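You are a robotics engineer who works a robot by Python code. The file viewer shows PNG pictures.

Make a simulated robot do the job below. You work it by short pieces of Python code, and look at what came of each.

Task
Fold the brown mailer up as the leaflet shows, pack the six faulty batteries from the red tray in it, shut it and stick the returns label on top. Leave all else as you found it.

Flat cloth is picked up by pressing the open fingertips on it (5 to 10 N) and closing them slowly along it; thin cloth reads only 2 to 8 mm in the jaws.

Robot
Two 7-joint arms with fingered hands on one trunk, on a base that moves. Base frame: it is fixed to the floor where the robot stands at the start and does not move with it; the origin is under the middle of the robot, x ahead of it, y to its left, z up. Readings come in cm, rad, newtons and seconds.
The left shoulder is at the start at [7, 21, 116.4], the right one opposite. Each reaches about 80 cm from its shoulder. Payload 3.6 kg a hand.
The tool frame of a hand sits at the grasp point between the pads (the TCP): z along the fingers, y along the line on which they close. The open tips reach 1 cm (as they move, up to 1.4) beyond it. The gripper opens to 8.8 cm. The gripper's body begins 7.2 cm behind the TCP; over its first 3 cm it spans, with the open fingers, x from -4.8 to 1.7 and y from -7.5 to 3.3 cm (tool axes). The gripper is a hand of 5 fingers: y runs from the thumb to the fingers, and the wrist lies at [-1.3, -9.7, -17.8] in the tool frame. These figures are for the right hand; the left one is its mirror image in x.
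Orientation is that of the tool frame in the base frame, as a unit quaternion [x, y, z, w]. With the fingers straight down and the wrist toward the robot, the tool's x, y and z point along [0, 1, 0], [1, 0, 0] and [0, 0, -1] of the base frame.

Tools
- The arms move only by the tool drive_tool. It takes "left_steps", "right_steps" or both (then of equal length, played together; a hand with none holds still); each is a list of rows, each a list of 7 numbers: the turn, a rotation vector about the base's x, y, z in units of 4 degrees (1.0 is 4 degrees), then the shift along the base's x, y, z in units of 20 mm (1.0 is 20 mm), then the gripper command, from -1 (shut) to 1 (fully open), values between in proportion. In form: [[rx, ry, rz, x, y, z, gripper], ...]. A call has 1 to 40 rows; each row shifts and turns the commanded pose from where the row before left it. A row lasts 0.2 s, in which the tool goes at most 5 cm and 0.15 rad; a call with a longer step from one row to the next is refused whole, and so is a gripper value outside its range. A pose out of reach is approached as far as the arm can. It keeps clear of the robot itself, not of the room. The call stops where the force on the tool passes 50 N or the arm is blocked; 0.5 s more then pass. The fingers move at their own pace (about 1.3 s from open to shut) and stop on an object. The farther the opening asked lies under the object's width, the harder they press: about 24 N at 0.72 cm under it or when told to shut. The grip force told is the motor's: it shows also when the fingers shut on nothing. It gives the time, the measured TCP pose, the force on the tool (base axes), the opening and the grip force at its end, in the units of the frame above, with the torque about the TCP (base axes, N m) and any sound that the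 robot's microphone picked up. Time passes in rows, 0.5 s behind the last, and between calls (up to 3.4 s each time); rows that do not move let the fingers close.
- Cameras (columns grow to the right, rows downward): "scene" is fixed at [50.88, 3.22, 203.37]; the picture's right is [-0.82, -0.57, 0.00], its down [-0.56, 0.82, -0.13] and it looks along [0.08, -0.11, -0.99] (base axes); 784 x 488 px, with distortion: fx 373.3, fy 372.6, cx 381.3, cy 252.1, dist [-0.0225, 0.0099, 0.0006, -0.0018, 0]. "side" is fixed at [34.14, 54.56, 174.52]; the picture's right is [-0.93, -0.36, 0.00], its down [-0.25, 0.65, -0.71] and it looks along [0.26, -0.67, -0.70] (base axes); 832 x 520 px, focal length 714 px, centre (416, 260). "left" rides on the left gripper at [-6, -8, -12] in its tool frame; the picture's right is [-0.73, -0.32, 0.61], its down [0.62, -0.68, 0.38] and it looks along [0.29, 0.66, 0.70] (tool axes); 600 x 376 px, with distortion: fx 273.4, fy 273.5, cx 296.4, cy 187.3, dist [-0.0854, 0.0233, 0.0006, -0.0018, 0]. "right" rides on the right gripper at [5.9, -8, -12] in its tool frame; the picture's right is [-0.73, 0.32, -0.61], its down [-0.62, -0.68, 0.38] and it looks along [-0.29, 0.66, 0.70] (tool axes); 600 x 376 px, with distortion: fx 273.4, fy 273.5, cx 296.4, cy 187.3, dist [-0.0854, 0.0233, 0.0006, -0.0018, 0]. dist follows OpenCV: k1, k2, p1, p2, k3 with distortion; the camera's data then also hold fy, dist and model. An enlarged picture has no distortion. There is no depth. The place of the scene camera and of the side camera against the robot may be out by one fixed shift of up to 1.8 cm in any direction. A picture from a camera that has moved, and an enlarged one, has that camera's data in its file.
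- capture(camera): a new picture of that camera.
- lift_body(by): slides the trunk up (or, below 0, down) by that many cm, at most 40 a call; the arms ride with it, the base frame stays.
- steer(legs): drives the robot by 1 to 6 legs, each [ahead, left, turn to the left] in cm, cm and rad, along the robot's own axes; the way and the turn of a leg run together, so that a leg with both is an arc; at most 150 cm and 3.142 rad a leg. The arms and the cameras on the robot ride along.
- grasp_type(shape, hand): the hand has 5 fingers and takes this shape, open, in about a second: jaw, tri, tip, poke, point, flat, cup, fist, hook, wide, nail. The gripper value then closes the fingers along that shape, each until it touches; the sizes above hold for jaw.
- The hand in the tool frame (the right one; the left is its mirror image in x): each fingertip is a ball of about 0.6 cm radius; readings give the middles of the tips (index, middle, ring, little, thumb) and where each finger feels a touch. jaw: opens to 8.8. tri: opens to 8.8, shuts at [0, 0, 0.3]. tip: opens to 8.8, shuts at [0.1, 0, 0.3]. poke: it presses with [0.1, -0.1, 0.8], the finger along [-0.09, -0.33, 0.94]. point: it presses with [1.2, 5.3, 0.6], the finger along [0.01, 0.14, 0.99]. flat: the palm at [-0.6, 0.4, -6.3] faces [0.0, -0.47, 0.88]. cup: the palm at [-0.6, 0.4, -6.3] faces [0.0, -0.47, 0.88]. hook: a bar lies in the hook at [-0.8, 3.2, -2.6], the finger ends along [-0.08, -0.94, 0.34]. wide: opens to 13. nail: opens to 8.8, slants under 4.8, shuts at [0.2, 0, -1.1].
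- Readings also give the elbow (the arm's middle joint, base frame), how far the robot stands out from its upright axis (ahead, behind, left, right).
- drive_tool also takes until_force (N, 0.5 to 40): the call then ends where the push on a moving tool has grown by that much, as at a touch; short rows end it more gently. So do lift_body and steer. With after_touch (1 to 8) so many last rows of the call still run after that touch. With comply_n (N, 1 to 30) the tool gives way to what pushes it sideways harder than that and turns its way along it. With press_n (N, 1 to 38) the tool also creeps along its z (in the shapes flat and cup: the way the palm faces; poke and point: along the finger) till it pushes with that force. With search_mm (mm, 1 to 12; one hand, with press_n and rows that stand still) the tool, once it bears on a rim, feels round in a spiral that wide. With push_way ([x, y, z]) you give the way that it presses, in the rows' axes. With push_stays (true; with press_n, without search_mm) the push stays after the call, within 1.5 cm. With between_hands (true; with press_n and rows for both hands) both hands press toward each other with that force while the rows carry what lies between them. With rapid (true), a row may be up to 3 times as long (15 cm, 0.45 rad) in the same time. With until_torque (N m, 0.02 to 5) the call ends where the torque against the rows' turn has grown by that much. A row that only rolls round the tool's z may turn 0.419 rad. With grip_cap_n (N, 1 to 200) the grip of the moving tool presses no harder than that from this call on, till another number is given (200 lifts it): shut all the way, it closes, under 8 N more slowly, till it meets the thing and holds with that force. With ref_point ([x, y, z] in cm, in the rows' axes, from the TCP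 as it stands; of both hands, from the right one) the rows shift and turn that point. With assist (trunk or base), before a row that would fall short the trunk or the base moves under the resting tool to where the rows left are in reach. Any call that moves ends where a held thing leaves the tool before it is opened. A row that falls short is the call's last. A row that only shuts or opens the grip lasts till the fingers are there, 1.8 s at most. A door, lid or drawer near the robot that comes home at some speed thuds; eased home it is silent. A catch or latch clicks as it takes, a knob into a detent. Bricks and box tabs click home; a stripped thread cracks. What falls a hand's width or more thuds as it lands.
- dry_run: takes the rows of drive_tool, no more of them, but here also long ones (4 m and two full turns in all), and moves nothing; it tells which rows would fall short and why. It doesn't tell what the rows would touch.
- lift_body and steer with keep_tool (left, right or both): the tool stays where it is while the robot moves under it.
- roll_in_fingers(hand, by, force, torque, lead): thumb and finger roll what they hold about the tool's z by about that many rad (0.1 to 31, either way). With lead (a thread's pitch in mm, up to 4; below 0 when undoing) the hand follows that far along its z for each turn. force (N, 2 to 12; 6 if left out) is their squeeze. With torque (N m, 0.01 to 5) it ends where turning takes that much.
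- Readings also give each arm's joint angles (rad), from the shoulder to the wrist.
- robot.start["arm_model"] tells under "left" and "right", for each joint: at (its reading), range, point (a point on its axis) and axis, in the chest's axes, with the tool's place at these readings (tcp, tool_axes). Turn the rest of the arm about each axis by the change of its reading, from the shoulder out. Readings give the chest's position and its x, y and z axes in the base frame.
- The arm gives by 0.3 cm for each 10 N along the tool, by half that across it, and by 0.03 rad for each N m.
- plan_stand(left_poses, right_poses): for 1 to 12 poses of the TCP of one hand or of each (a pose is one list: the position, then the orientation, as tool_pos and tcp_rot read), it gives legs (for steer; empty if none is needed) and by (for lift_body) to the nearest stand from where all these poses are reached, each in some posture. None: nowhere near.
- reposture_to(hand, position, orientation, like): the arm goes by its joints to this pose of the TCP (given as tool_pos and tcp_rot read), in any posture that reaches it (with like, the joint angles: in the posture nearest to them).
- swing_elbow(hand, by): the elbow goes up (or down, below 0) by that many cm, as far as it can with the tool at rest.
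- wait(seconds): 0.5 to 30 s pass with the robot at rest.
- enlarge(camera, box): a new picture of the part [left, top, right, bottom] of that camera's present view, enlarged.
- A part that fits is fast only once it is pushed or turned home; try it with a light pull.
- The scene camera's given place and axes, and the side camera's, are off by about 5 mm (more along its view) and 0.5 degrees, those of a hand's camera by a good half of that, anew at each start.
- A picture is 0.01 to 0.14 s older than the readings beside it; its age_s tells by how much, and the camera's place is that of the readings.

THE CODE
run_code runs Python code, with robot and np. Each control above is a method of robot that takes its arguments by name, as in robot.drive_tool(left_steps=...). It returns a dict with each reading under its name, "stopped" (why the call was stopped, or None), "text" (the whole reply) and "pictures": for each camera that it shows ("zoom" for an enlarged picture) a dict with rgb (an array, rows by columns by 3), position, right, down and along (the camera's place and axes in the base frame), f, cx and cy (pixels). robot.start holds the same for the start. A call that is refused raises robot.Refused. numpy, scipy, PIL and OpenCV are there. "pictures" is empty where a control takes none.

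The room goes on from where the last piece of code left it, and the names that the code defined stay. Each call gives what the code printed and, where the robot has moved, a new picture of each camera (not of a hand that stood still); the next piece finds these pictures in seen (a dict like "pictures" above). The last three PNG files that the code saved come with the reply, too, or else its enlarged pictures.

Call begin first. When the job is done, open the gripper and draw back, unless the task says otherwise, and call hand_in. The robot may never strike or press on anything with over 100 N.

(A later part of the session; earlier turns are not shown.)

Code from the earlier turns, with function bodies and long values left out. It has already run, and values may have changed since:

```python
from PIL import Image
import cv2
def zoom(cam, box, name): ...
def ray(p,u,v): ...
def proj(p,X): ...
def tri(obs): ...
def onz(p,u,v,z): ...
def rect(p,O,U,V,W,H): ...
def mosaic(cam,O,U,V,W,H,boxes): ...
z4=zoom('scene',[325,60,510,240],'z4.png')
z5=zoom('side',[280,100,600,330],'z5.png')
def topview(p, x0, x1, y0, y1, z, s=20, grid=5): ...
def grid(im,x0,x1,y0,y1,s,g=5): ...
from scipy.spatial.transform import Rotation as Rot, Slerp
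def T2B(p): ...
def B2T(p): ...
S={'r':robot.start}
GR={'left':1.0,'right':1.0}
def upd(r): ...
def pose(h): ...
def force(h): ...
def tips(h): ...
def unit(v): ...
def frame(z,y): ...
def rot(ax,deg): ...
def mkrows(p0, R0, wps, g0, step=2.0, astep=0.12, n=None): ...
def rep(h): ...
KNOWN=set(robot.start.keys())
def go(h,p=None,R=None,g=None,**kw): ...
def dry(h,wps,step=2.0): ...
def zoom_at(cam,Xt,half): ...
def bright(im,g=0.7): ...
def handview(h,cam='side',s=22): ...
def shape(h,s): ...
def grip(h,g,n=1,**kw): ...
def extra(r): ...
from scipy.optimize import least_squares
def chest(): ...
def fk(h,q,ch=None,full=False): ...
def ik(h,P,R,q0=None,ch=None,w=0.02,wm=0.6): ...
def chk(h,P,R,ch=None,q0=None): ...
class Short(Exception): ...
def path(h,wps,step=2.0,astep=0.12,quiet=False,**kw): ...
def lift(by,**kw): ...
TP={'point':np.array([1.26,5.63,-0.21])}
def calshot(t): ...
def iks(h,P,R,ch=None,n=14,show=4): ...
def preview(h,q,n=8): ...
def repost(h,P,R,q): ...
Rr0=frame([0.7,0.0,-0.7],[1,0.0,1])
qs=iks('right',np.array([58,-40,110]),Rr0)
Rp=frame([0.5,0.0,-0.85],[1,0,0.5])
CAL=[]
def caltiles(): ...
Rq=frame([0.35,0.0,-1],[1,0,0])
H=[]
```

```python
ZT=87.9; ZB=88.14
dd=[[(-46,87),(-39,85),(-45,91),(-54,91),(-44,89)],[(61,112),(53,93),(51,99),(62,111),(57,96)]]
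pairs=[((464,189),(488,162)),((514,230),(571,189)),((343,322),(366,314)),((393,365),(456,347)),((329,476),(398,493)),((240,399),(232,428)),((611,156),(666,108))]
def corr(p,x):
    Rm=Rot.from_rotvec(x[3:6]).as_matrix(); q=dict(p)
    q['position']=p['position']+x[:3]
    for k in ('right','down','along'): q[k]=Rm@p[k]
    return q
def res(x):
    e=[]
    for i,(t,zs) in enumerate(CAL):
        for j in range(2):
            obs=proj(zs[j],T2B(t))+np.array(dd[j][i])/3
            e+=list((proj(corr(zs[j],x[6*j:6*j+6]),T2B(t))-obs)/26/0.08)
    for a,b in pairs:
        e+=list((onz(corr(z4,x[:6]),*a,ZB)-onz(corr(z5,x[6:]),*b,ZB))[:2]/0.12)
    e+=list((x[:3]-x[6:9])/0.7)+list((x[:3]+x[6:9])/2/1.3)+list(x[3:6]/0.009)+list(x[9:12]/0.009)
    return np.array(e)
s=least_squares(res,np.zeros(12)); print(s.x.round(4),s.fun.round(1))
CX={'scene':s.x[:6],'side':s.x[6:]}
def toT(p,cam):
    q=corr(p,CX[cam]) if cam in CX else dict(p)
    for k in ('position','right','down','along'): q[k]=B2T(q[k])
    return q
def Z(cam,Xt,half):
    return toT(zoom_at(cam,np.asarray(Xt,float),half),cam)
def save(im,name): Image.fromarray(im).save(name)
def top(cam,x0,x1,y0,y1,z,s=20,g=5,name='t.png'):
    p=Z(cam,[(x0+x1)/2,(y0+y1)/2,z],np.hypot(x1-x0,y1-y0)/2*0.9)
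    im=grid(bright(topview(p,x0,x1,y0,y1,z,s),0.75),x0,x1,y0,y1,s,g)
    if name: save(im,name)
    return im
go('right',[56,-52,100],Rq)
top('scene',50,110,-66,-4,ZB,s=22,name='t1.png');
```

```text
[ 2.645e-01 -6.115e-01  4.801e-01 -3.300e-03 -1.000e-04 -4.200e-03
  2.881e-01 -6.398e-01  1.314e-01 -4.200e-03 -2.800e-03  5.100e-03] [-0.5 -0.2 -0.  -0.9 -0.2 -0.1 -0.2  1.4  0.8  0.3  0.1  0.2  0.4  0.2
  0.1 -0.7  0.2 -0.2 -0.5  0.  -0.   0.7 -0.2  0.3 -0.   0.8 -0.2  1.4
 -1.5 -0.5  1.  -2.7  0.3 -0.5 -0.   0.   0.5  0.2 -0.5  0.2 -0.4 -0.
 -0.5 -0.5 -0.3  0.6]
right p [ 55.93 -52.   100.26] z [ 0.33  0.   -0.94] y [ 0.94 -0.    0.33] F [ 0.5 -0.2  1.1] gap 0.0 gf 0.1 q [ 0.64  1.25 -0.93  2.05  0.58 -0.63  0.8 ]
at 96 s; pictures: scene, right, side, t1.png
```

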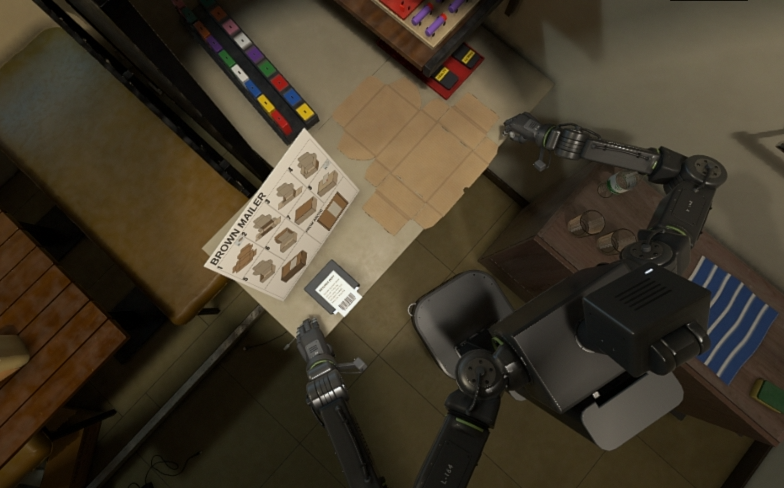

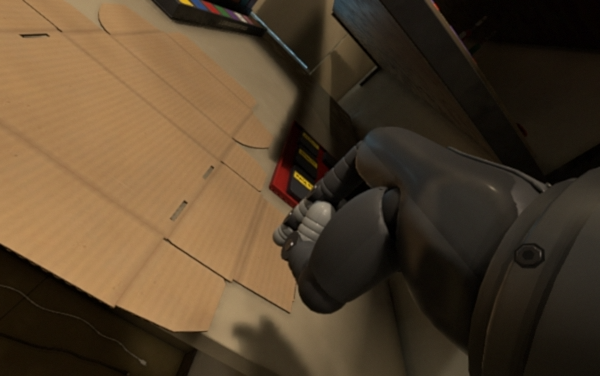

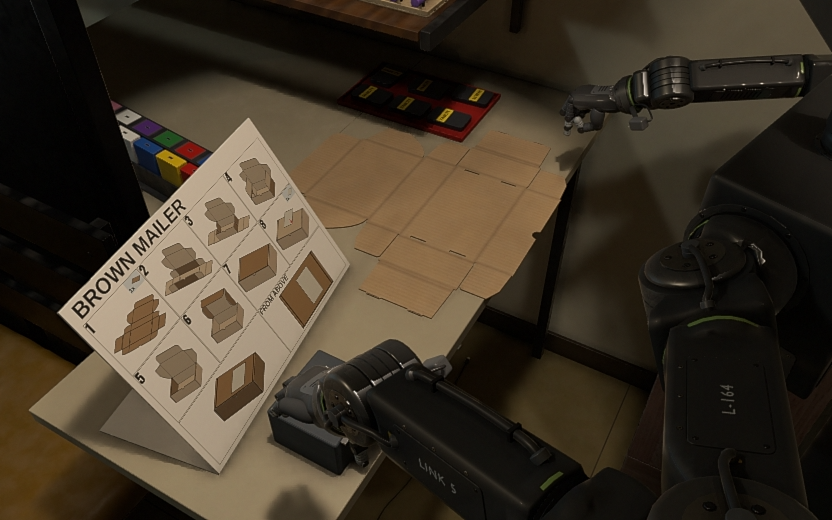

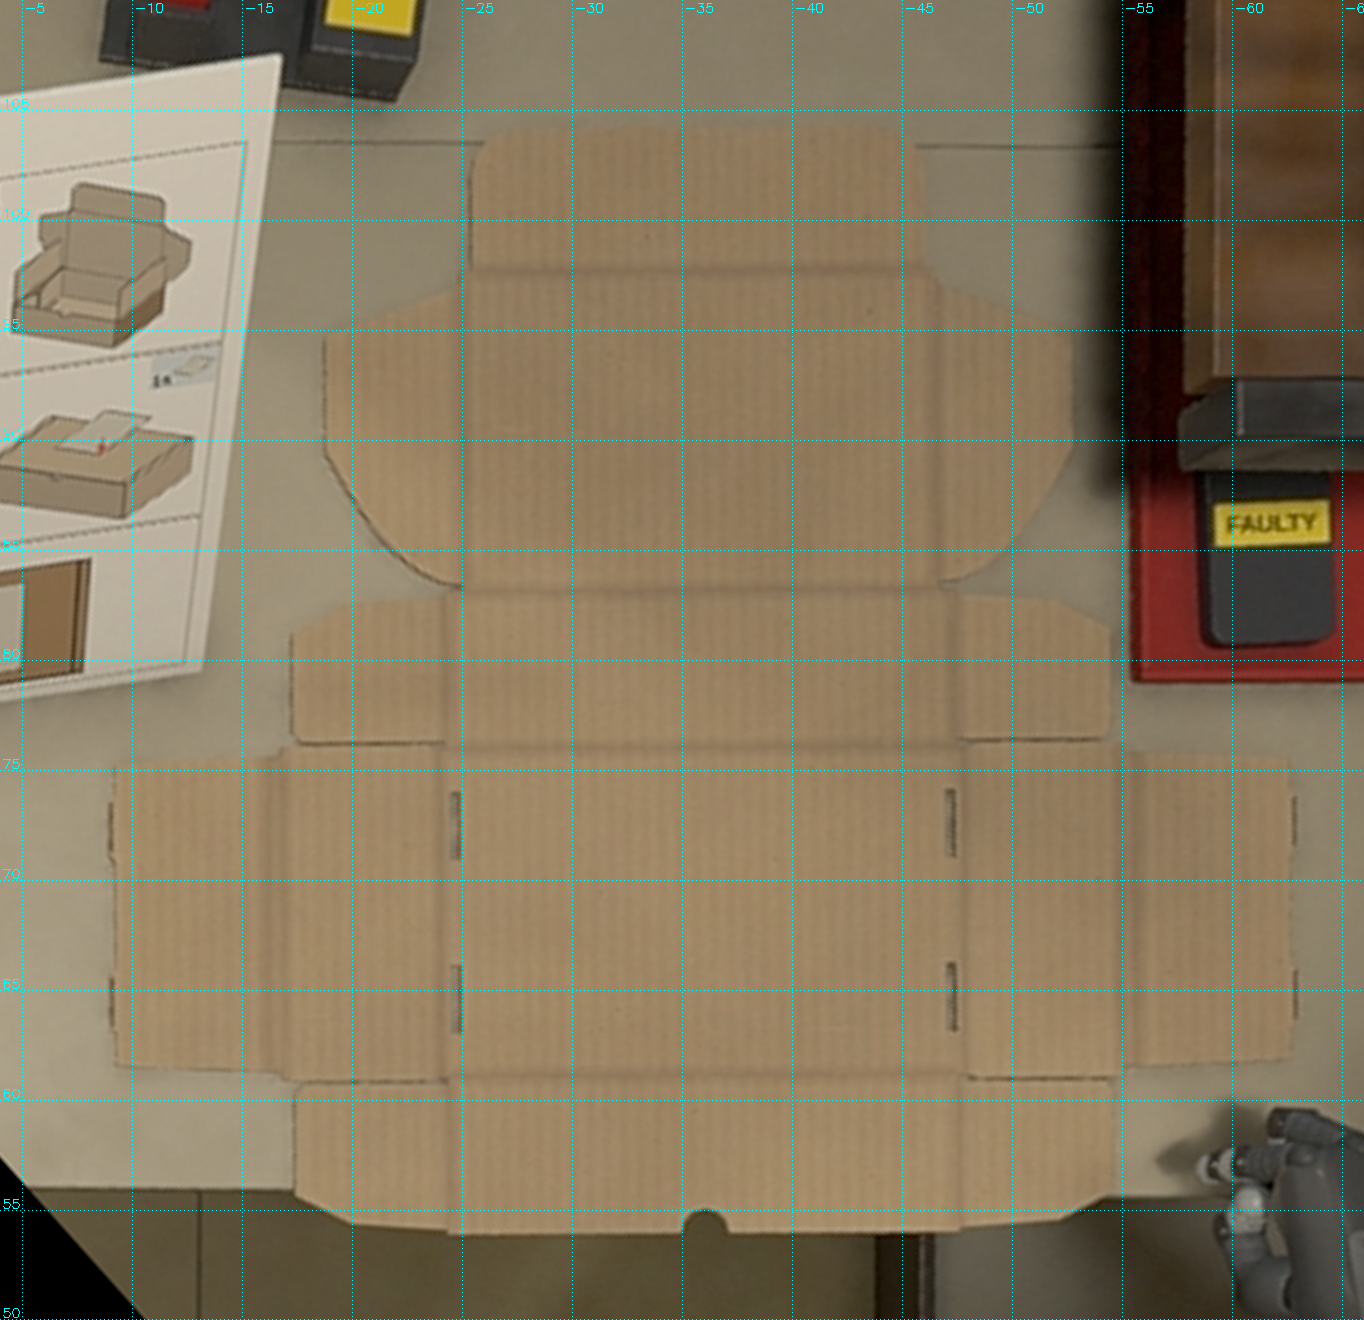

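```python
HX,HY,HW=7.45,11.88,7.22
def panels():
    P={}
    # name: (parent, hinge point, hinge axis (positive = valley fold), polygon in flat coords)
    P['base']=(None,None,None,[(-HX,-HY),(HX,-HY),(HX,HY),(-HX,HY)])
    P['F']=('base',(-HX,0),(0,1),[(-HX,-11.5),(-HX-HW,-11.5),(-HX-HW,11.5),(-HX,11.5)])
    P['B']=('base',(HX,0),(0,-1),[(HX,-11.5),(HX+HW,-11.5),(HX+HW,11.5),(HX,11.5)])
    x1=HX+HW; x2=x1+14.5
    P['L']=('B',(x1,0),(0,-1),[(x1,-10.8),(x2,-10.8),(x2,10.8),(x1,10.8)])
    P['T']=('L',(x2,0),(0,-1),[(x2,-10.35),(x2+4.6,-10.35),(x2+6,-9.6),(x2+6.5,-8.3),(x2+6.5,8.3),(x2+6,9.6),(x2+4.6,10.35),(x2,10.35)])
    for n,s in (('l',1),('r',-1)):
        P['Fe'+n]=('F',(0,s*11.5),(s,0),[(-HX-.25,s*11.5),(-HX-.25,s*18.6),(-HX-5.4,s*18.6),(-HX-6.7,s*16),(-HX-7,s*11.5)])
        P['Be'+n]=('B',(0,s*11.5),(s,0),[(HX+.25,s*11.5),(HX+.25,s*18.6),(HX+5.4,s*18.6),(HX+6.7,s*16),(HX+7,s*11.5)])
        P['D'+n]=('L',(0,s*10.8),(s,0),[(x1+.2,s*10.8),(x1+1,s*12.6),(x1+3.2,s*15),(x1+6.2,s*17),(x1+11.5,s*17),(x1+13.9,s*10.8)])
        P['S'+n]=('base',(0,s*HY),(s,0),[(-7.55,s*HY),(-7.55,s*19.1),(7.55,s*19.1),(7.55,s*HY)])
        P['P'+n]=('S'+n,(0,s*19.1),(s,0),[(-7.15,s*19.1),(-7.15,s*19.85),(7.15,s*19.85),(7.15,s*19.1)])
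        P['I'+n]=('P'+n,(0,s*19.85),(s,0),[(-7.15,s*19.85),(-6.8,s*26.75),(6.8,s*26.75),(7.15,s*19.85)])
    return P
PN=panels()
BOX={'u':68.6,'v':-35.95,'yaw':0.3}
ANG={k:0. for k in PN}
def xf(name,ang=None,box=None):
    ang=ANG if ang is None else ang; box=BOX if box is None else box
    if name=='base':
        R=rot([0,0,1],box['yaw'])@rot([0,1,0],box.get('pitch',0))@rot([1,0,0],box.get('roll',0)); return R,np.array([box['u'],box['v'],box.get('z',ZB-0.1)])
    par,hp,ax,_=PN[name]; R,t=xf(par,ang,box)
    Ri=rot([*ax,0],ang[name]); p=np.array([*hp,0.])
    return R@Ri,t+R@(p-Ri@p)
def pt(name,x,y,z=0,ang=None,box=None):
    R,t=xf(name,ang,box); return R@np.array([x,y,z])+t
def poly(name,ang=None,box=None):
    R,t=xf(name,ang,box); return np.array([[*a,0] for a in PN[name][3]])@R.T+t
def overlay(p,ang=None,box=None,g=0.7):
    im=bright(p['rgb'],g).copy()
    for n in PN:
        q=proj(p,poly(n,ang,box)); cv2.polylines(im,[np.round(q*8).astype(np.int32)],True,(0,255,255),1,cv2.LINE_AA,3)
    return im
V={}
def look(c=None,half=22,ov=False,cams=('scene','side')):
    c=np.array([BOX['u']+2,BOX['v'],ZB+5]) if c is None else c
    for cam in cams:
        V[cam]=Z(cam,c,half)
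        save(overlay(V[cam]) if ov else bright(V[cam]['rgb']),cam+'_z.png')
FT=np.array([-0.88,8.57,-1.29]); FD=unit([0,0.72,0.69]); FN=unit([0,0.69,-0.72])
def Rflat(d,n):
    # finger direction d, back of hand n (table frame)
    d=unit(d); n=np.asarray(n,float); n=unit(n-d*(n@d))
    return np.stack([np.cross(d,n),d,n],1)@np.stack([np.cross(FD,FN),FD,FN],1).T
def dirv(az,el): return np.array([np.cos(np.radians(az))*np.cos(np.radians(el)),np.sin(np.radians(az))*np.cos(np.radians(el)),np.sin(np.radians(el))])
Rf=Rflat(dirv(5,-25),[0,0,1])
chk('right',np.array([54.8,-41,86])-Rf@FT,Rf)
chk('right',np.array([65,-41,93])-Rf@FT,Rf)
Rh=frame([0,0,-1],[0.15,-1,0])
chk('left',[62,-5,104],frame([0,0,-1],[0.7,-0.7,0]))
chk('left',[68.5,-33,89],Rh)
look(ov=True,half=28)
```

```text
right err 0.00 minmarg 0.52 j4 q [ 0.07  0.97 -0.9   1.99 -0.3  -0.54  1.18] elb [  9. -57. 107.] wr [ 32. -43.  96.]
right err 0.00 minmarg 0.58 j4 q [ 0.45  0.87 -0.98  1.93  0.16 -0.68  0.87] elb [ 17. -58. 108.] wr [ 43. -43. 103.]
left err 0.00 minmarg 0.26 j4 q [ 1.23  1.23 -1.35  2.25  1.06 -1.01  0.62] elb [ 46.  30. 123.] wr [ 56.   3. 122.]
left err 0.00 minmarg 0.57 j2 q [ 1.17  0.17 -1.52  0.95  1.54 -0.73 -0.46] elb [ 53.   1. 115.] wr [ 68. -23. 107.]
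at 96 s; pictures: scene_z.png, side_z.png
```

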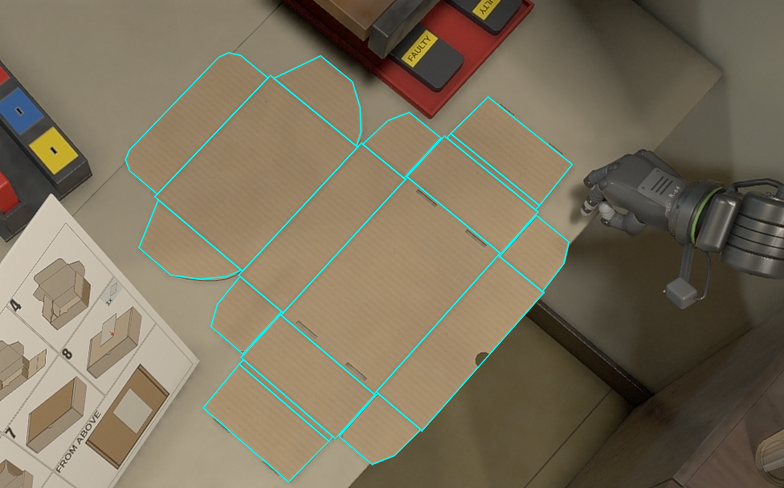

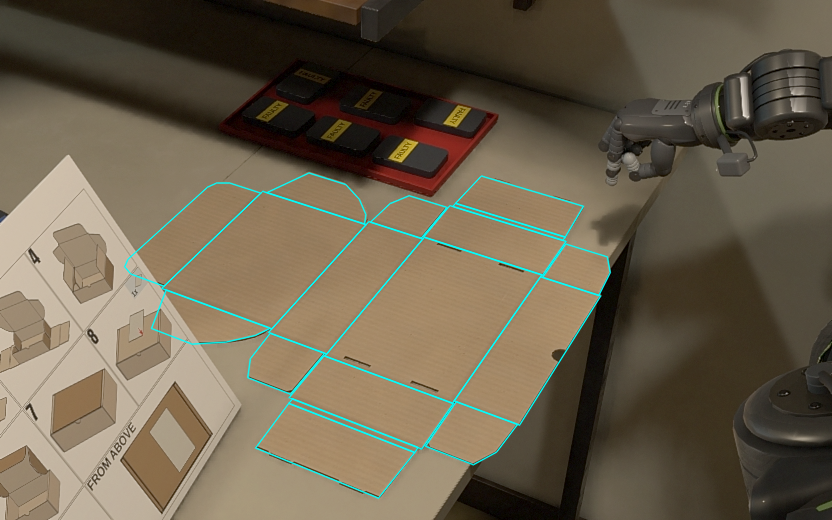

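```python
def rep(h):
    r=S['r'];p,R=pose(h)
    t=r.get(h+'_touch'); ts='' if not t else ' touch '+''.join('IMRLT'[i] for i in range(5) if t[i] is not None)
    mf=r.get(h+'_mean force'); ms='' if mf is None else ' mean '+str(B2T(mf).round(2))
    print(h[0].upper(),p.round(2),'F',force(h).round(1),ms,ts,'gap',r[h+'_finger_gap'],'q',np.round(r[h+'_joint angles'],1),'elb',B2T(r[h+'_elbow']).round(0))
def extra(r):
    if r.get('stopped'): print('STOPPED:',r['stopped'][:110])
    for k in r:
        if k not in KNOWN and 'allow a turn' not in k and 'mean force' not in k and not k.endswith('_touch') and not k.startswith('stopped in'): print('  ',k,':',r[k])
def press(h,n,rows=5,stay=True,way=(0,0,-1)):
    r=upd(robot.drive_tool(**{h+'_steps':[[0,0,0,0,0,0,GR[h]]]*rows},press_n=n,push_stays=stay,push_way=list(T2B(way)))); extra(r); rep(h); return r
def still(t=0.8):
    r=upd(robot.wait(seconds=t)); extra(r); return r
Rh=frame([0,0,-1],[0.2,-1,0])
path('left',[([62,8,106],frame([0,0,-1],[0.8,-0.6,0]),None),([66,-15,102],frame([0,0,-1],[0.5,-0.8,0]),None),([68.3,-32,93],Rh,None)],step=3)
go('left',[68.3,-32,90])
go('left',[68.3,-32,88.3],step=0.2,until_force=3)
press('left',12)
print(tips('left').round(2))
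shape('right','flat')
print(S['r']['right_fingertips'])
def gotip(h,tp,R,off,**kw): return go(h,np.asarray(tp,float)-R@off,R,**kw)
gotip('right',[51,-46,96],Rf,FT,step=3)
gotip('right',[51,-41,86.0],Rf,FT)
print(tips('right').round(2))
```

```text
L [ 68.1  -32.19  92.65] F [-0.6  0.2 -0.3]   gap 8.79 q [ 1.1  0.3 -1.3  1.2  1.3 -0.9 -0.3] elb [ 54.   3. 114.]
L [ 68.61 -31.89  90.1 ] F [-0.   0.1 -0.7]   gap 8.79 q [ 1.1  0.2 -1.3  1.1  1.3 -0.8 -0.3] elb [ 53.   3. 113.]
STOPPED: stopped in row 9 (left hand): the force on the tool changed by as much as was asked; the commanded pose now li
L [ 68.41 -32.09  89.19] F [0.5 0.3 0.7]   touch M gap 8.73 q [ 1.1  0.2 -1.3  1.1  1.3 -0.8 -0.3] elb [ 53.   3. 112.]
   left_still pressing with : 12
L [ 68.49 -32.07  89.13] F [-0.9  2.9 11.8]  mean [0.05 2.21 8.53]  touch MT gap 8.76 q [ 1.1  0.2 -1.3  1.1  1.3 -0.8 -0.4] elb [ 53.   3. 112.]
[[ 68.97 -37.02  89.03]
 [ 70.36 -36.86  88.88]
 [ 71.7  -36.43  89.21]
 [ 72.92 -36.03  90.78]
 [ 67.51 -27.1   88.87]]
   left_still pressing with : 12
[[0.93, 7.81, -1.75], [-0.94, 8.3, -0.99], [-2.73, 7.43, -1.34], [-4.72, 5.56, -2.16], [3.72, 4.54, -3.84]]
   left_still pressing with : 12
R [ 43.36 -45.93  91.66] F [ 0.5 -0.7 -0.3]   gap 0.0 q [ 0.   1.4 -0.8  2.3 -0.2 -0.5  1.4] elb [  7. -63. 119.]
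   left_still pressing with : 12
R [ 43.22 -40.5   82.2 ] F [-1.1 -0.2 -0.6]   gap 0.0 q [-0.   1.1 -0.9  2.1 -0.5 -0.6  1.4] elb [  7. -58. 109.]
[[ 50.16 -38.89  86.96]
 [ 51.03 -40.75  86.29]
 [ 50.59 -42.55  86.79]
 [ 48.6  -44.62  87.08]
 [ 46.02 -36.8   87.43]]
at 112 s; pictures: scene, right, left, side
```

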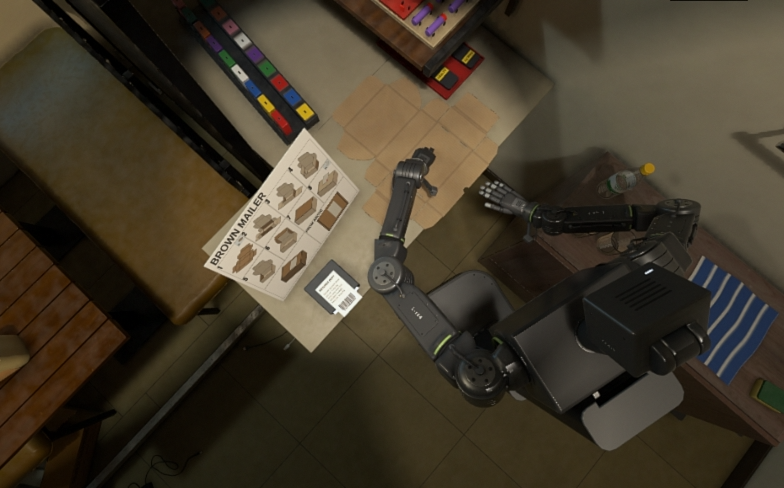

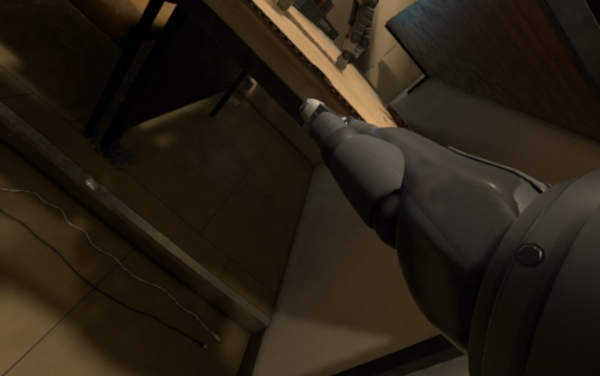

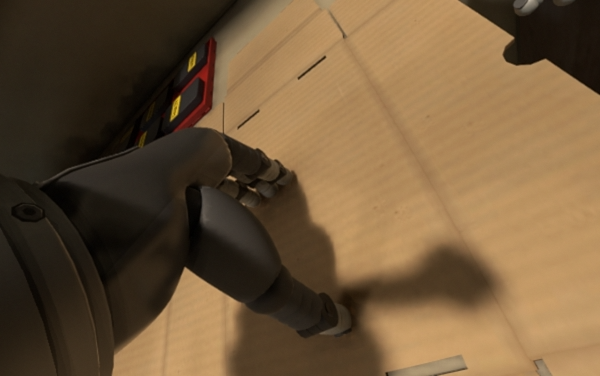

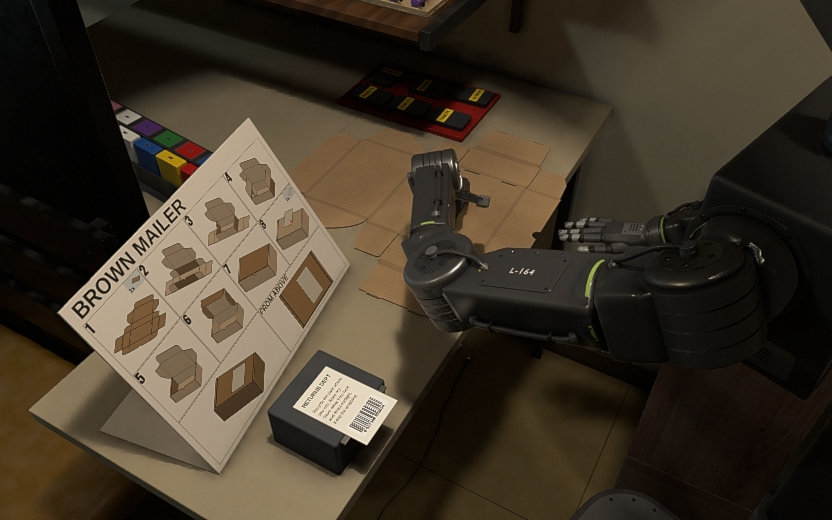

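```python
CMD={}
def sync(h=None):
    still(0.5)
    for k in ([h] if h else ['left','right']): CMD[k]=pose(k)
def path(h,wps,step=2.0,astep=0.12,quiet=False,hold=0,**kw):
    if h not in CMD: sync(h)
    p0,R0=CMD[h]
    rows=mkrows(p0,R0,wps,GR[h],step,astep)
    rows+= [[0,0,0,0,0,0,rows[-1][6]]]*hold
    for p,R,g in wps:
        p0=p0 if p is None else np.asarray(p,float); R0=R0 if R is None else R
    del CMD[h]
    for i in range(0,len(rows),40):
        ch=rows[i:i+40]
        r=upd(robot.drive_tool(**{h+'_steps':ch},**kw)); GR[h]=ch[-1][6]; extra(r)
        if any('out of reach' in k for k in r) or (r['stopped'] and not any(k.startswith('until') for k in kw)):
            rep(h); raise Short(str(r['stopped']))
        if r['stopped']: break
    if not r['stopped'] and 'press_n' not in kw and 'comply_n' not in kw: CMD[h]=(p0,R0)
    if not quiet: rep(h)
    return r
_press=press
def press(h,*a,**k):
    CMD.pop(h,None); return _press(h,*a,**k)
_repost=repost
def repost(h,*a):
    CMD.pop(h,None); return _repost(h,*a)
_lift=lift
def lift(*a,**k):
    CMD.clear(); return _lift(*a,**k)
def steer(legs,**k):
    CMD.clear(); r=upd(robot.steer(legs=legs,**k)); extra(r); print('chest',chest()[0].round(1),r['robot x, y, heading']); return r
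def extra(r):
    if r.get('stopped'): print('STOPPED:',r['stopped'][:110])
    for k in r:
        if k not in KNOWN and 'allow a turn' not in k and 'mean force' not in k and not k.endswith('_touch') and not k.startswith('stopped in') and 'still pressing' not in k: print('  ',k,':',r[k])
def off(h,i): return np.array(S['r'][h+'_fingertips'][i])
def fpt(th,r,Y=-4.5,o=0.75):
    a=dict(ANG); a['F']=th
    return pt('F',-HX-r,Y,-o,a)
FT=off('right',1)
gotip('right',[54.8,-40.5,85.6],Rf,FT,step=1)
print(tips('right')[1])
for th,r_ in [(0,6.35),(10,6.3),(20,6.2),(35,5.8)]:
    gotip('right',fpt(th,r_),Rf,FT,step=0.5,hold=4); print(th,tips('right')[1].round(2),force('left').round(1))
look()
```

```text
R [ 46.92 -40.18  81.57] F [-0.3  0.1 -1.2]   gap 0.0 q [ 0.1  1.  -1.   2.  -0.3 -0.6  1.2] elb [ 10. -58. 108.]
[ 54.76250618 -40.3639633   85.59845657]
R [ 47.   -40.32  83.23] F [-1.2  0.  -1.1]  mean [-0.9  -0.11 -1.1 ]  touch R gap 0.0 q [ 0.1  1.  -1.   2.  -0.3 -0.6  1.2] elb [ 11. -58. 108.]
0 [ 54.83 -40.46  87.09] [-0.5  3.1 11.7]
R [ 46.94 -40.38  84.13] F [-1.4  0.7 -2.5]  mean [-1.29  0.67 -2.49]  touch R gap 8.05 q [ 0.1  1.  -1.   2.1 -0.3 -0.6  1.2] elb [ 10. -59. 109.]
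10 [ 54.74 -40.62  88.13] [ 0.7 -0.1 12.2]
R [ 47.28 -40.47  85.19] F [-1.   1.  -4.3]  mean [-1.27 -0.32 -3.88]  touch R gap 0.0 q [ 0.2  1.1 -1.   2.1 -0.2 -0.6  1.2] elb [ 10. -59. 110.]
20 [ 55.09 -40.73  89.15] [ 1.4  0.3 12.9]
R [ 48.08 -40.52  86.7 ] F [-2.5 -0.9 -4. ]  mean [-3.68 -0.75 -3.07]  touch R gap 0.0 q [ 0.2  1.1 -1.   2.1 -0.2 -0.6  1.2] elb [ 11. -59. 110.]
35 [ 55.88 -40.79  90.69] [ 2.5  0.5 12.5]
at 124 s; pictures: scene, right, side, scene_z.png, side_z.png
```

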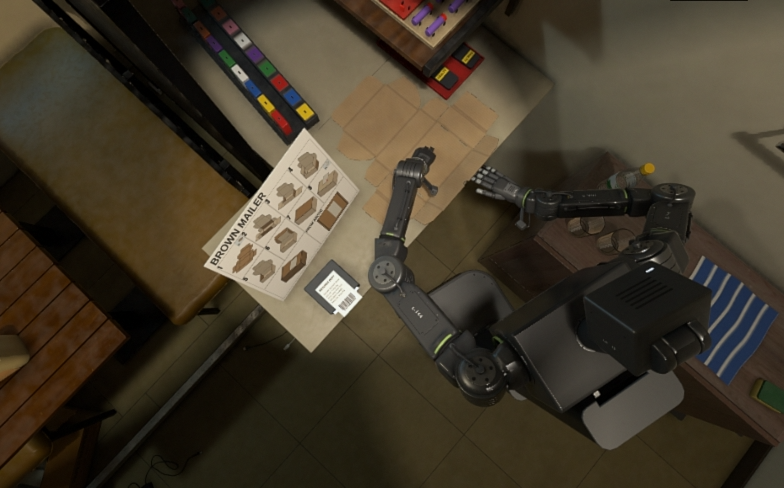

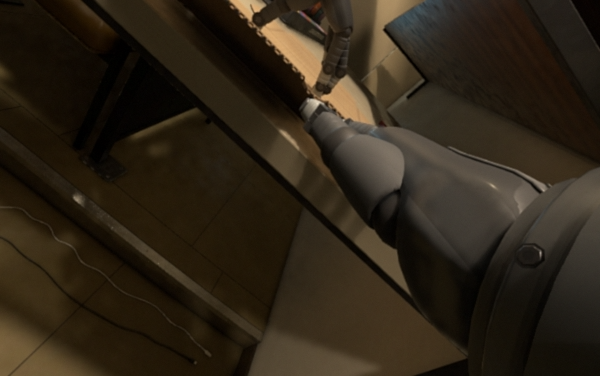

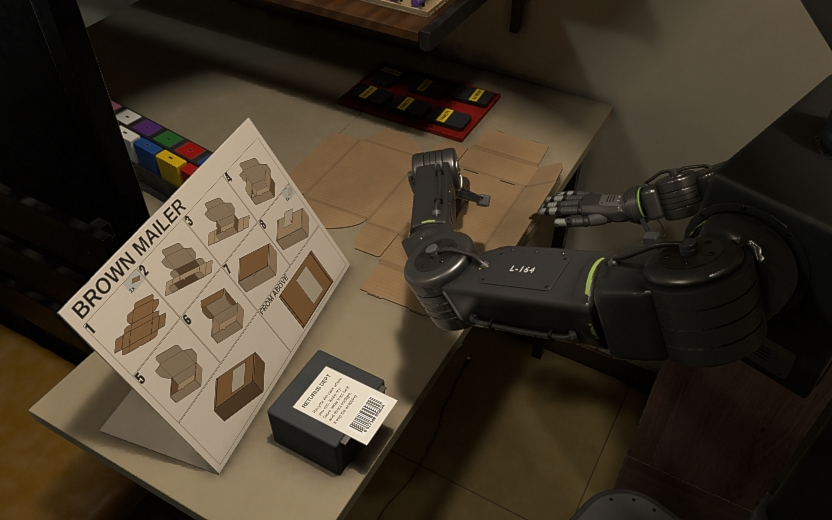

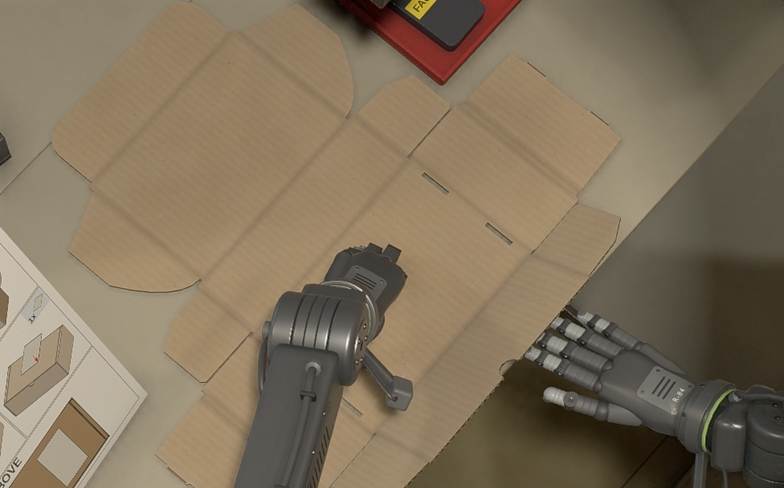

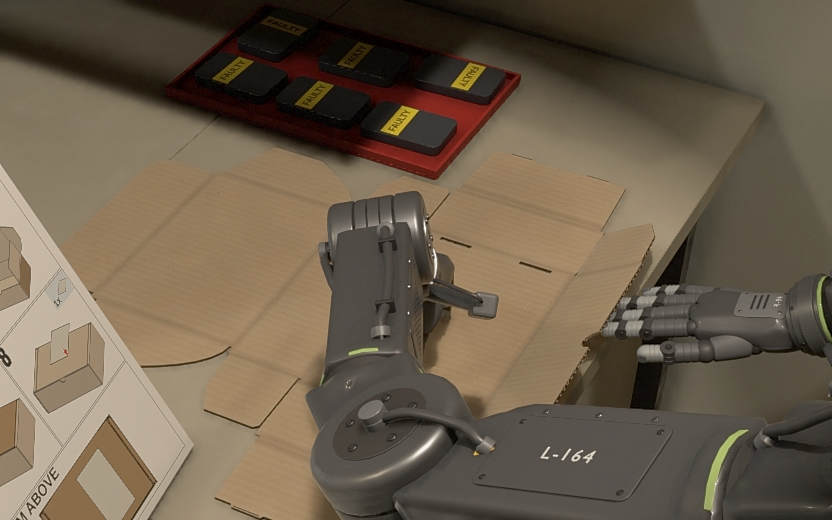

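```python
press('left',18,rows=4)
def arc(h,f,ths,R,o,step=0.6,hold=4):
    return path(h,[(f(t)-R@o,R,None) for t in ths],step=step,hold=hold)
for ths in ([45,55,65],[75,85,90],[100,110]):
    arc('right',lambda t:fpt(t,5.6),ths,Rf,FT); print(ths[-1],tips('right')[1].round(2),force('left').round(1))
arc('right',lambda t:fpt(t,5.6),[100,90],Rf,FT)
arc('right',lambda t:fpt(t,5.6),[80],Rf,FT)
arc('right',lambda t:fpt(t,5.6),[70],Rf,FT)
gotip('right',[52,-41,93],Rf,FT)
ANG['F']=70
look(ov=True,half=20)
```

```text
L [ 68.53 -32.33  89.15] F [ 3.6 -0.8 18.9]  mean [ 2.91  0.08 15.99]  touch MT gap 7.73 q [ 1.1  0.2 -1.3  1.1  1.3 -0.8 -0.4] elb [ 53.   3. 112.]
R [ 50.31 -40.36  88.53] F [-3.6 -0.2 -2.5]  mean [-3.47 -0.42 -3.59]  touch M gap 0.0 q [ 0.3  1.  -1.   2.1 -0.1 -0.7  1.1] elb [ 13. -60. 110.]
65 [ 58.26 -40.54  92.95] [ 0.8  0.4 16.3]
R [ 52.57 -40.42  89.47] F [-3.5 -0.1 -3.9]  mean [-3.59 -0.03 -1.91]  touch M gap 0.0 q [ 0.4  1.  -1.1  2.1  0.  -0.7  1.1] elb [ 15. -60. 110.]
90 [ 60.52 -40.61  94.28] [ 1.2  0.6 17.3]
R [ 54.6  -40.33  89.69] F [-2.7 -0.7  2.5]  mean [-2.83  0.31  0.77]  touch M gap 0.0 q [ 0.5  1.  -1.1  2.   0.1 -0.7  1. ] elb [ 16. -59. 109.]
110 [ 62.57 -40.46  94.16] [ 3.7  1.1 16. ]
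R [ 52.61 -40.6   89.69] F [-1.2  0.8  0.8]  mean [-1.4  -0.29  0.86]  touch M gap 0.0 q [ 0.4  1.  -1.   2.1  0.  -0.7  1. ] elb [ 15. -60. 110.]
R [ 51.68 -40.38  89.35] F [-0.2 -0.4 -0.8]  mean [-1.08 -0.04  0.29]  touch M gap 0.0 q [ 0.4  1.  -1.   2.1 -0.  -0.7  1.1] elb [ 14. -60. 110.]
R [ 50.77 -40.44  89.03] F [-0.5  0.6 -0.3]  mean [ 0.11  0.03 -0.24]  gap 0.0 q [ 0.3  1.  -1.   2.1 -0.  -0.7  1.1] elb [ 13. -60. 110.]
R [ 44.26 -40.99  88.97] F [-0.6 -0.1  0.7]   gap 0.0 q [ 0.1  1.2 -1.   2.3 -0.3 -0.7  1.3] elb [  9. -61. 113.]
at 141 s; pictures: scene, right, side, scene_z.png, side_z.png
```

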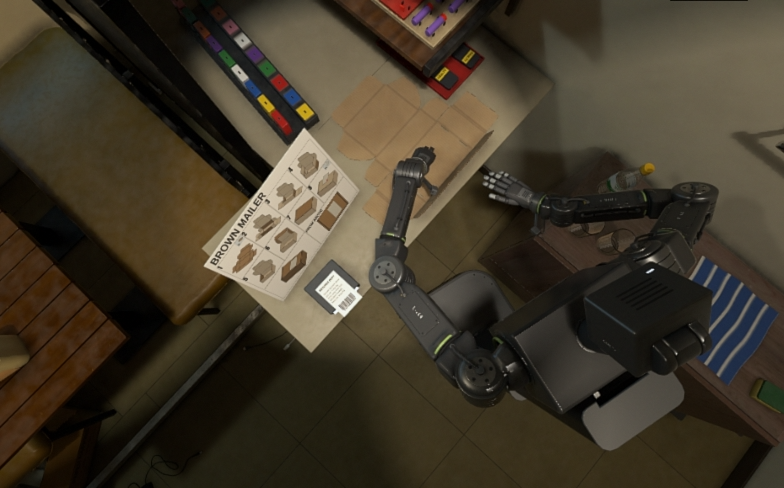

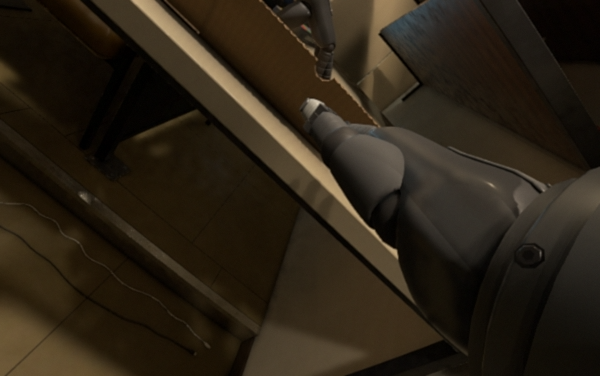

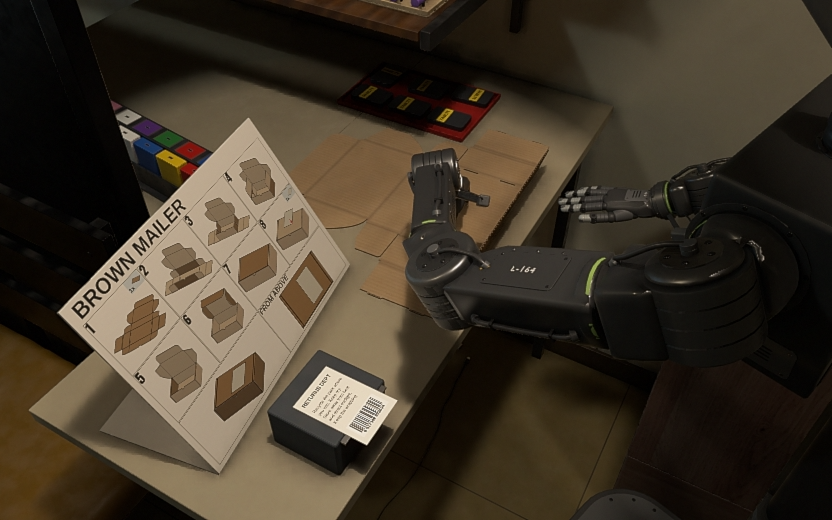

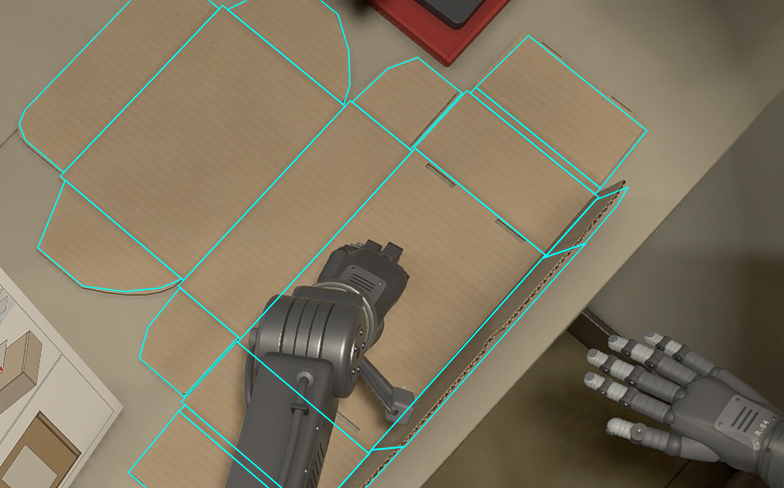

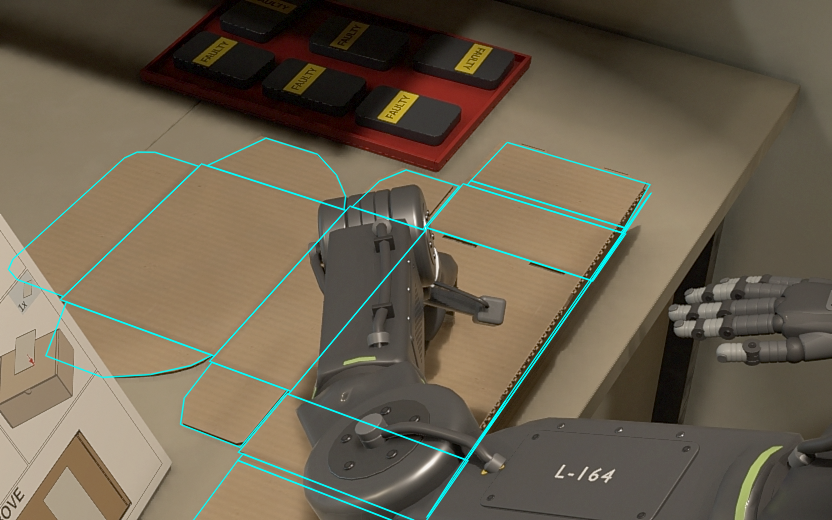

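```python
gotip('right',fpt(70,5.6),Rf,FT)
arc('right',lambda t:fpt(t,5.6),[80,90,100,110,121],Rf,FT); print(tips('right')[1].round(2))
arc('right',lambda t:fpt(t,5.6),[110,100,90,75],Rf,FT,hold=0)
gotip('right',[52,-43,95],Rf,FT)
ANG['F']=88; BOX['v']=-36.1
look(c=[62,-42,92],ov=True,half=12)
```

```text
R [ 50.71 -40.48  89.  ] F [ 0.5 -0.6  0.7]   gap 0.0 q [ 0.3  1.  -1.   2.1 -0.  -0.7  1.1] elb [ 13. -60. 110.]
R [ 55.57 -40.45  89.36] F [-2.  -0.4  1.9]  mean [-3.27 -0.05  0.36]  touch M gap 0.0 q [ 0.5  0.9 -1.1  2.   0.1 -0.7  1. ] elb [ 17. -59. 109.]
[ 63.69 -40.57  94.27]
R [ 51.27 -40.35  89.22] F [0.1 0.9 0.4]   gap 8.06 q [ 0.4  1.  -1.   2.1 -0.  -0.7  1.1] elb [ 14. -60. 110.]
R [ 44.16 -42.84  90.96] F [-1.2 -0.5 -0.6]   gap 8.06 q [ 0.1  1.3 -0.9  2.3 -0.2 -0.6  1.3] elb [  8. -62. 116.]
at 152 s; pictures: scene, right, side, scene_z.png, side_z.png
```

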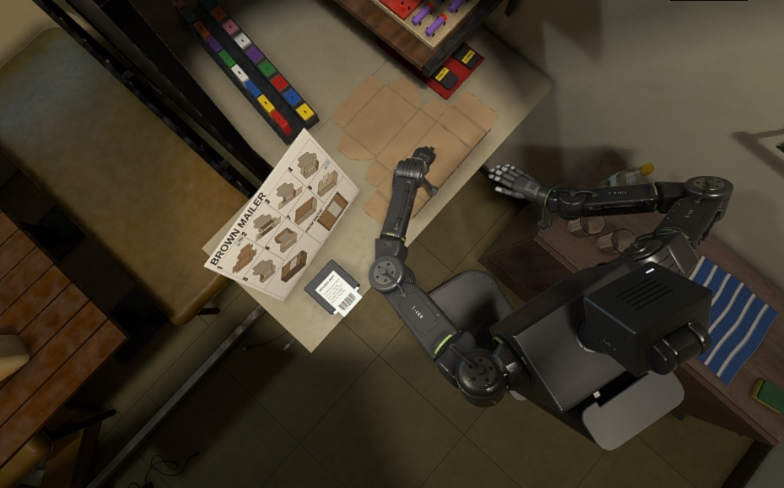

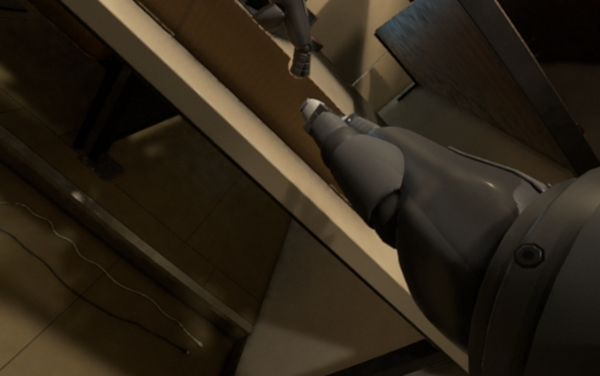

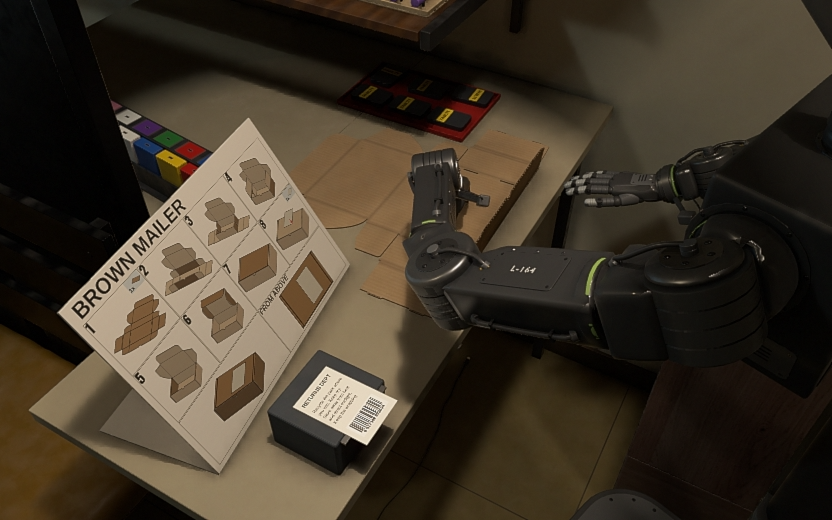

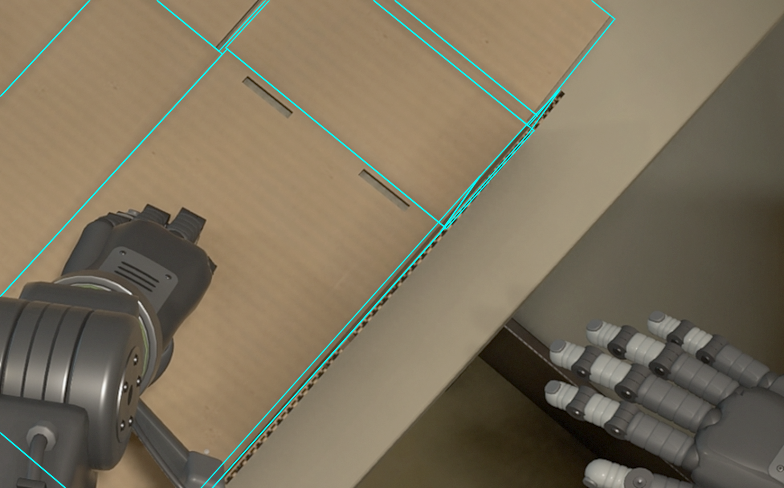

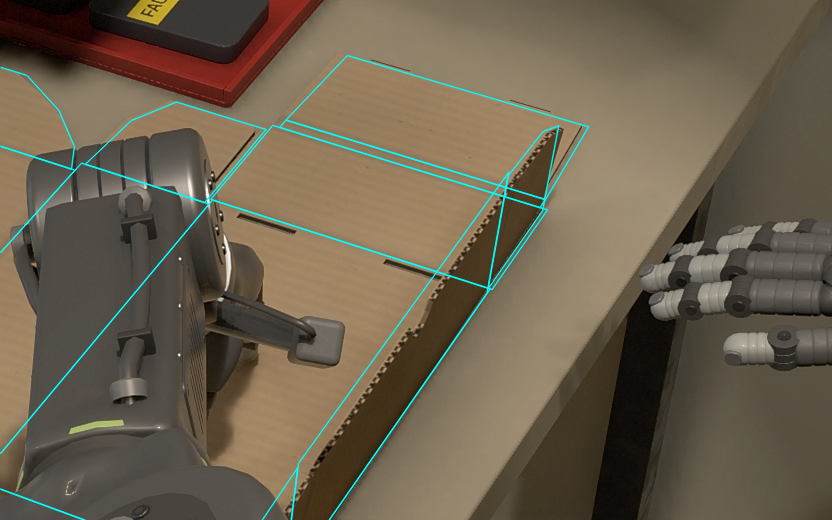

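```python
gotip('right',[48,-56,100],Rf,FT,step=3)
press('left',8,rows=4)
sync('left')
p0,R0=CMD['left']
r=go('left',p0+[-8.7,0,0],rot([0,0,1],-0.8)@R0,step=0.6,press_n=8,push_way=[0,0,-1])
sync('left'); p0,R0=CMD['left']
go('left',p0+[0,0,12])
path('left',[([60,-15,106],frame([0,0,-1],[0.5,-0.8,0]),None),([60,12,108],frame([0,0,-1],[0.8,-0.6,0]),None)],step=3)
BOX['u']=60.1; ANG['F']=85
look(c=[68,-36,90],ov=True,half=28)
top('scene',46,100,-66,-6,ZB,s=20,name='t1.png');
```

```text
R [ 40.02 -55.87  95.97] F [-0.3  0.1 -0.1]   gap 8.06 q [ 0.2  1.8 -1.1  2.2 -1.  -0.2  2.3] elb [  5. -63. 130.]
L [ 68.47 -32.33  89.22] F [ 2.2 -0.9  7. ]  mean [ 0.56 -0.03 11.34]  touch M gap 8.67 q [ 1.1  0.2 -1.3  1.1  1.3 -0.8 -0.4] elb [ 53.   3. 112.]
L [ 59.79 -32.08  89.25] F [ 2.4 -0.4  6.2]   touch MT gap 8.14 q [ 1.   0.3 -1.4  1.5  1.  -0.8  0. ] elb [ 52.   6. 110.]
L [ 59.58 -31.87 100.6 ] F [-0.   0.2 -0.1]   gap 8.28 q [ 1.1  0.4 -1.3  1.7  1.1 -1.1  0.1] elb [ 54.   7. 115.]
L [ 60.21  12.33 107.62] F [ 0.2 -0.2 -0.4]   gap 8.28 q [ 1.   1.8 -1.1  2.3  1.5 -0.8  0.2] elb [ 31.  37. 130.]
at 168 s; pictures: scene, right, left, side, scene_z.png, side_z.png, t1.png
```

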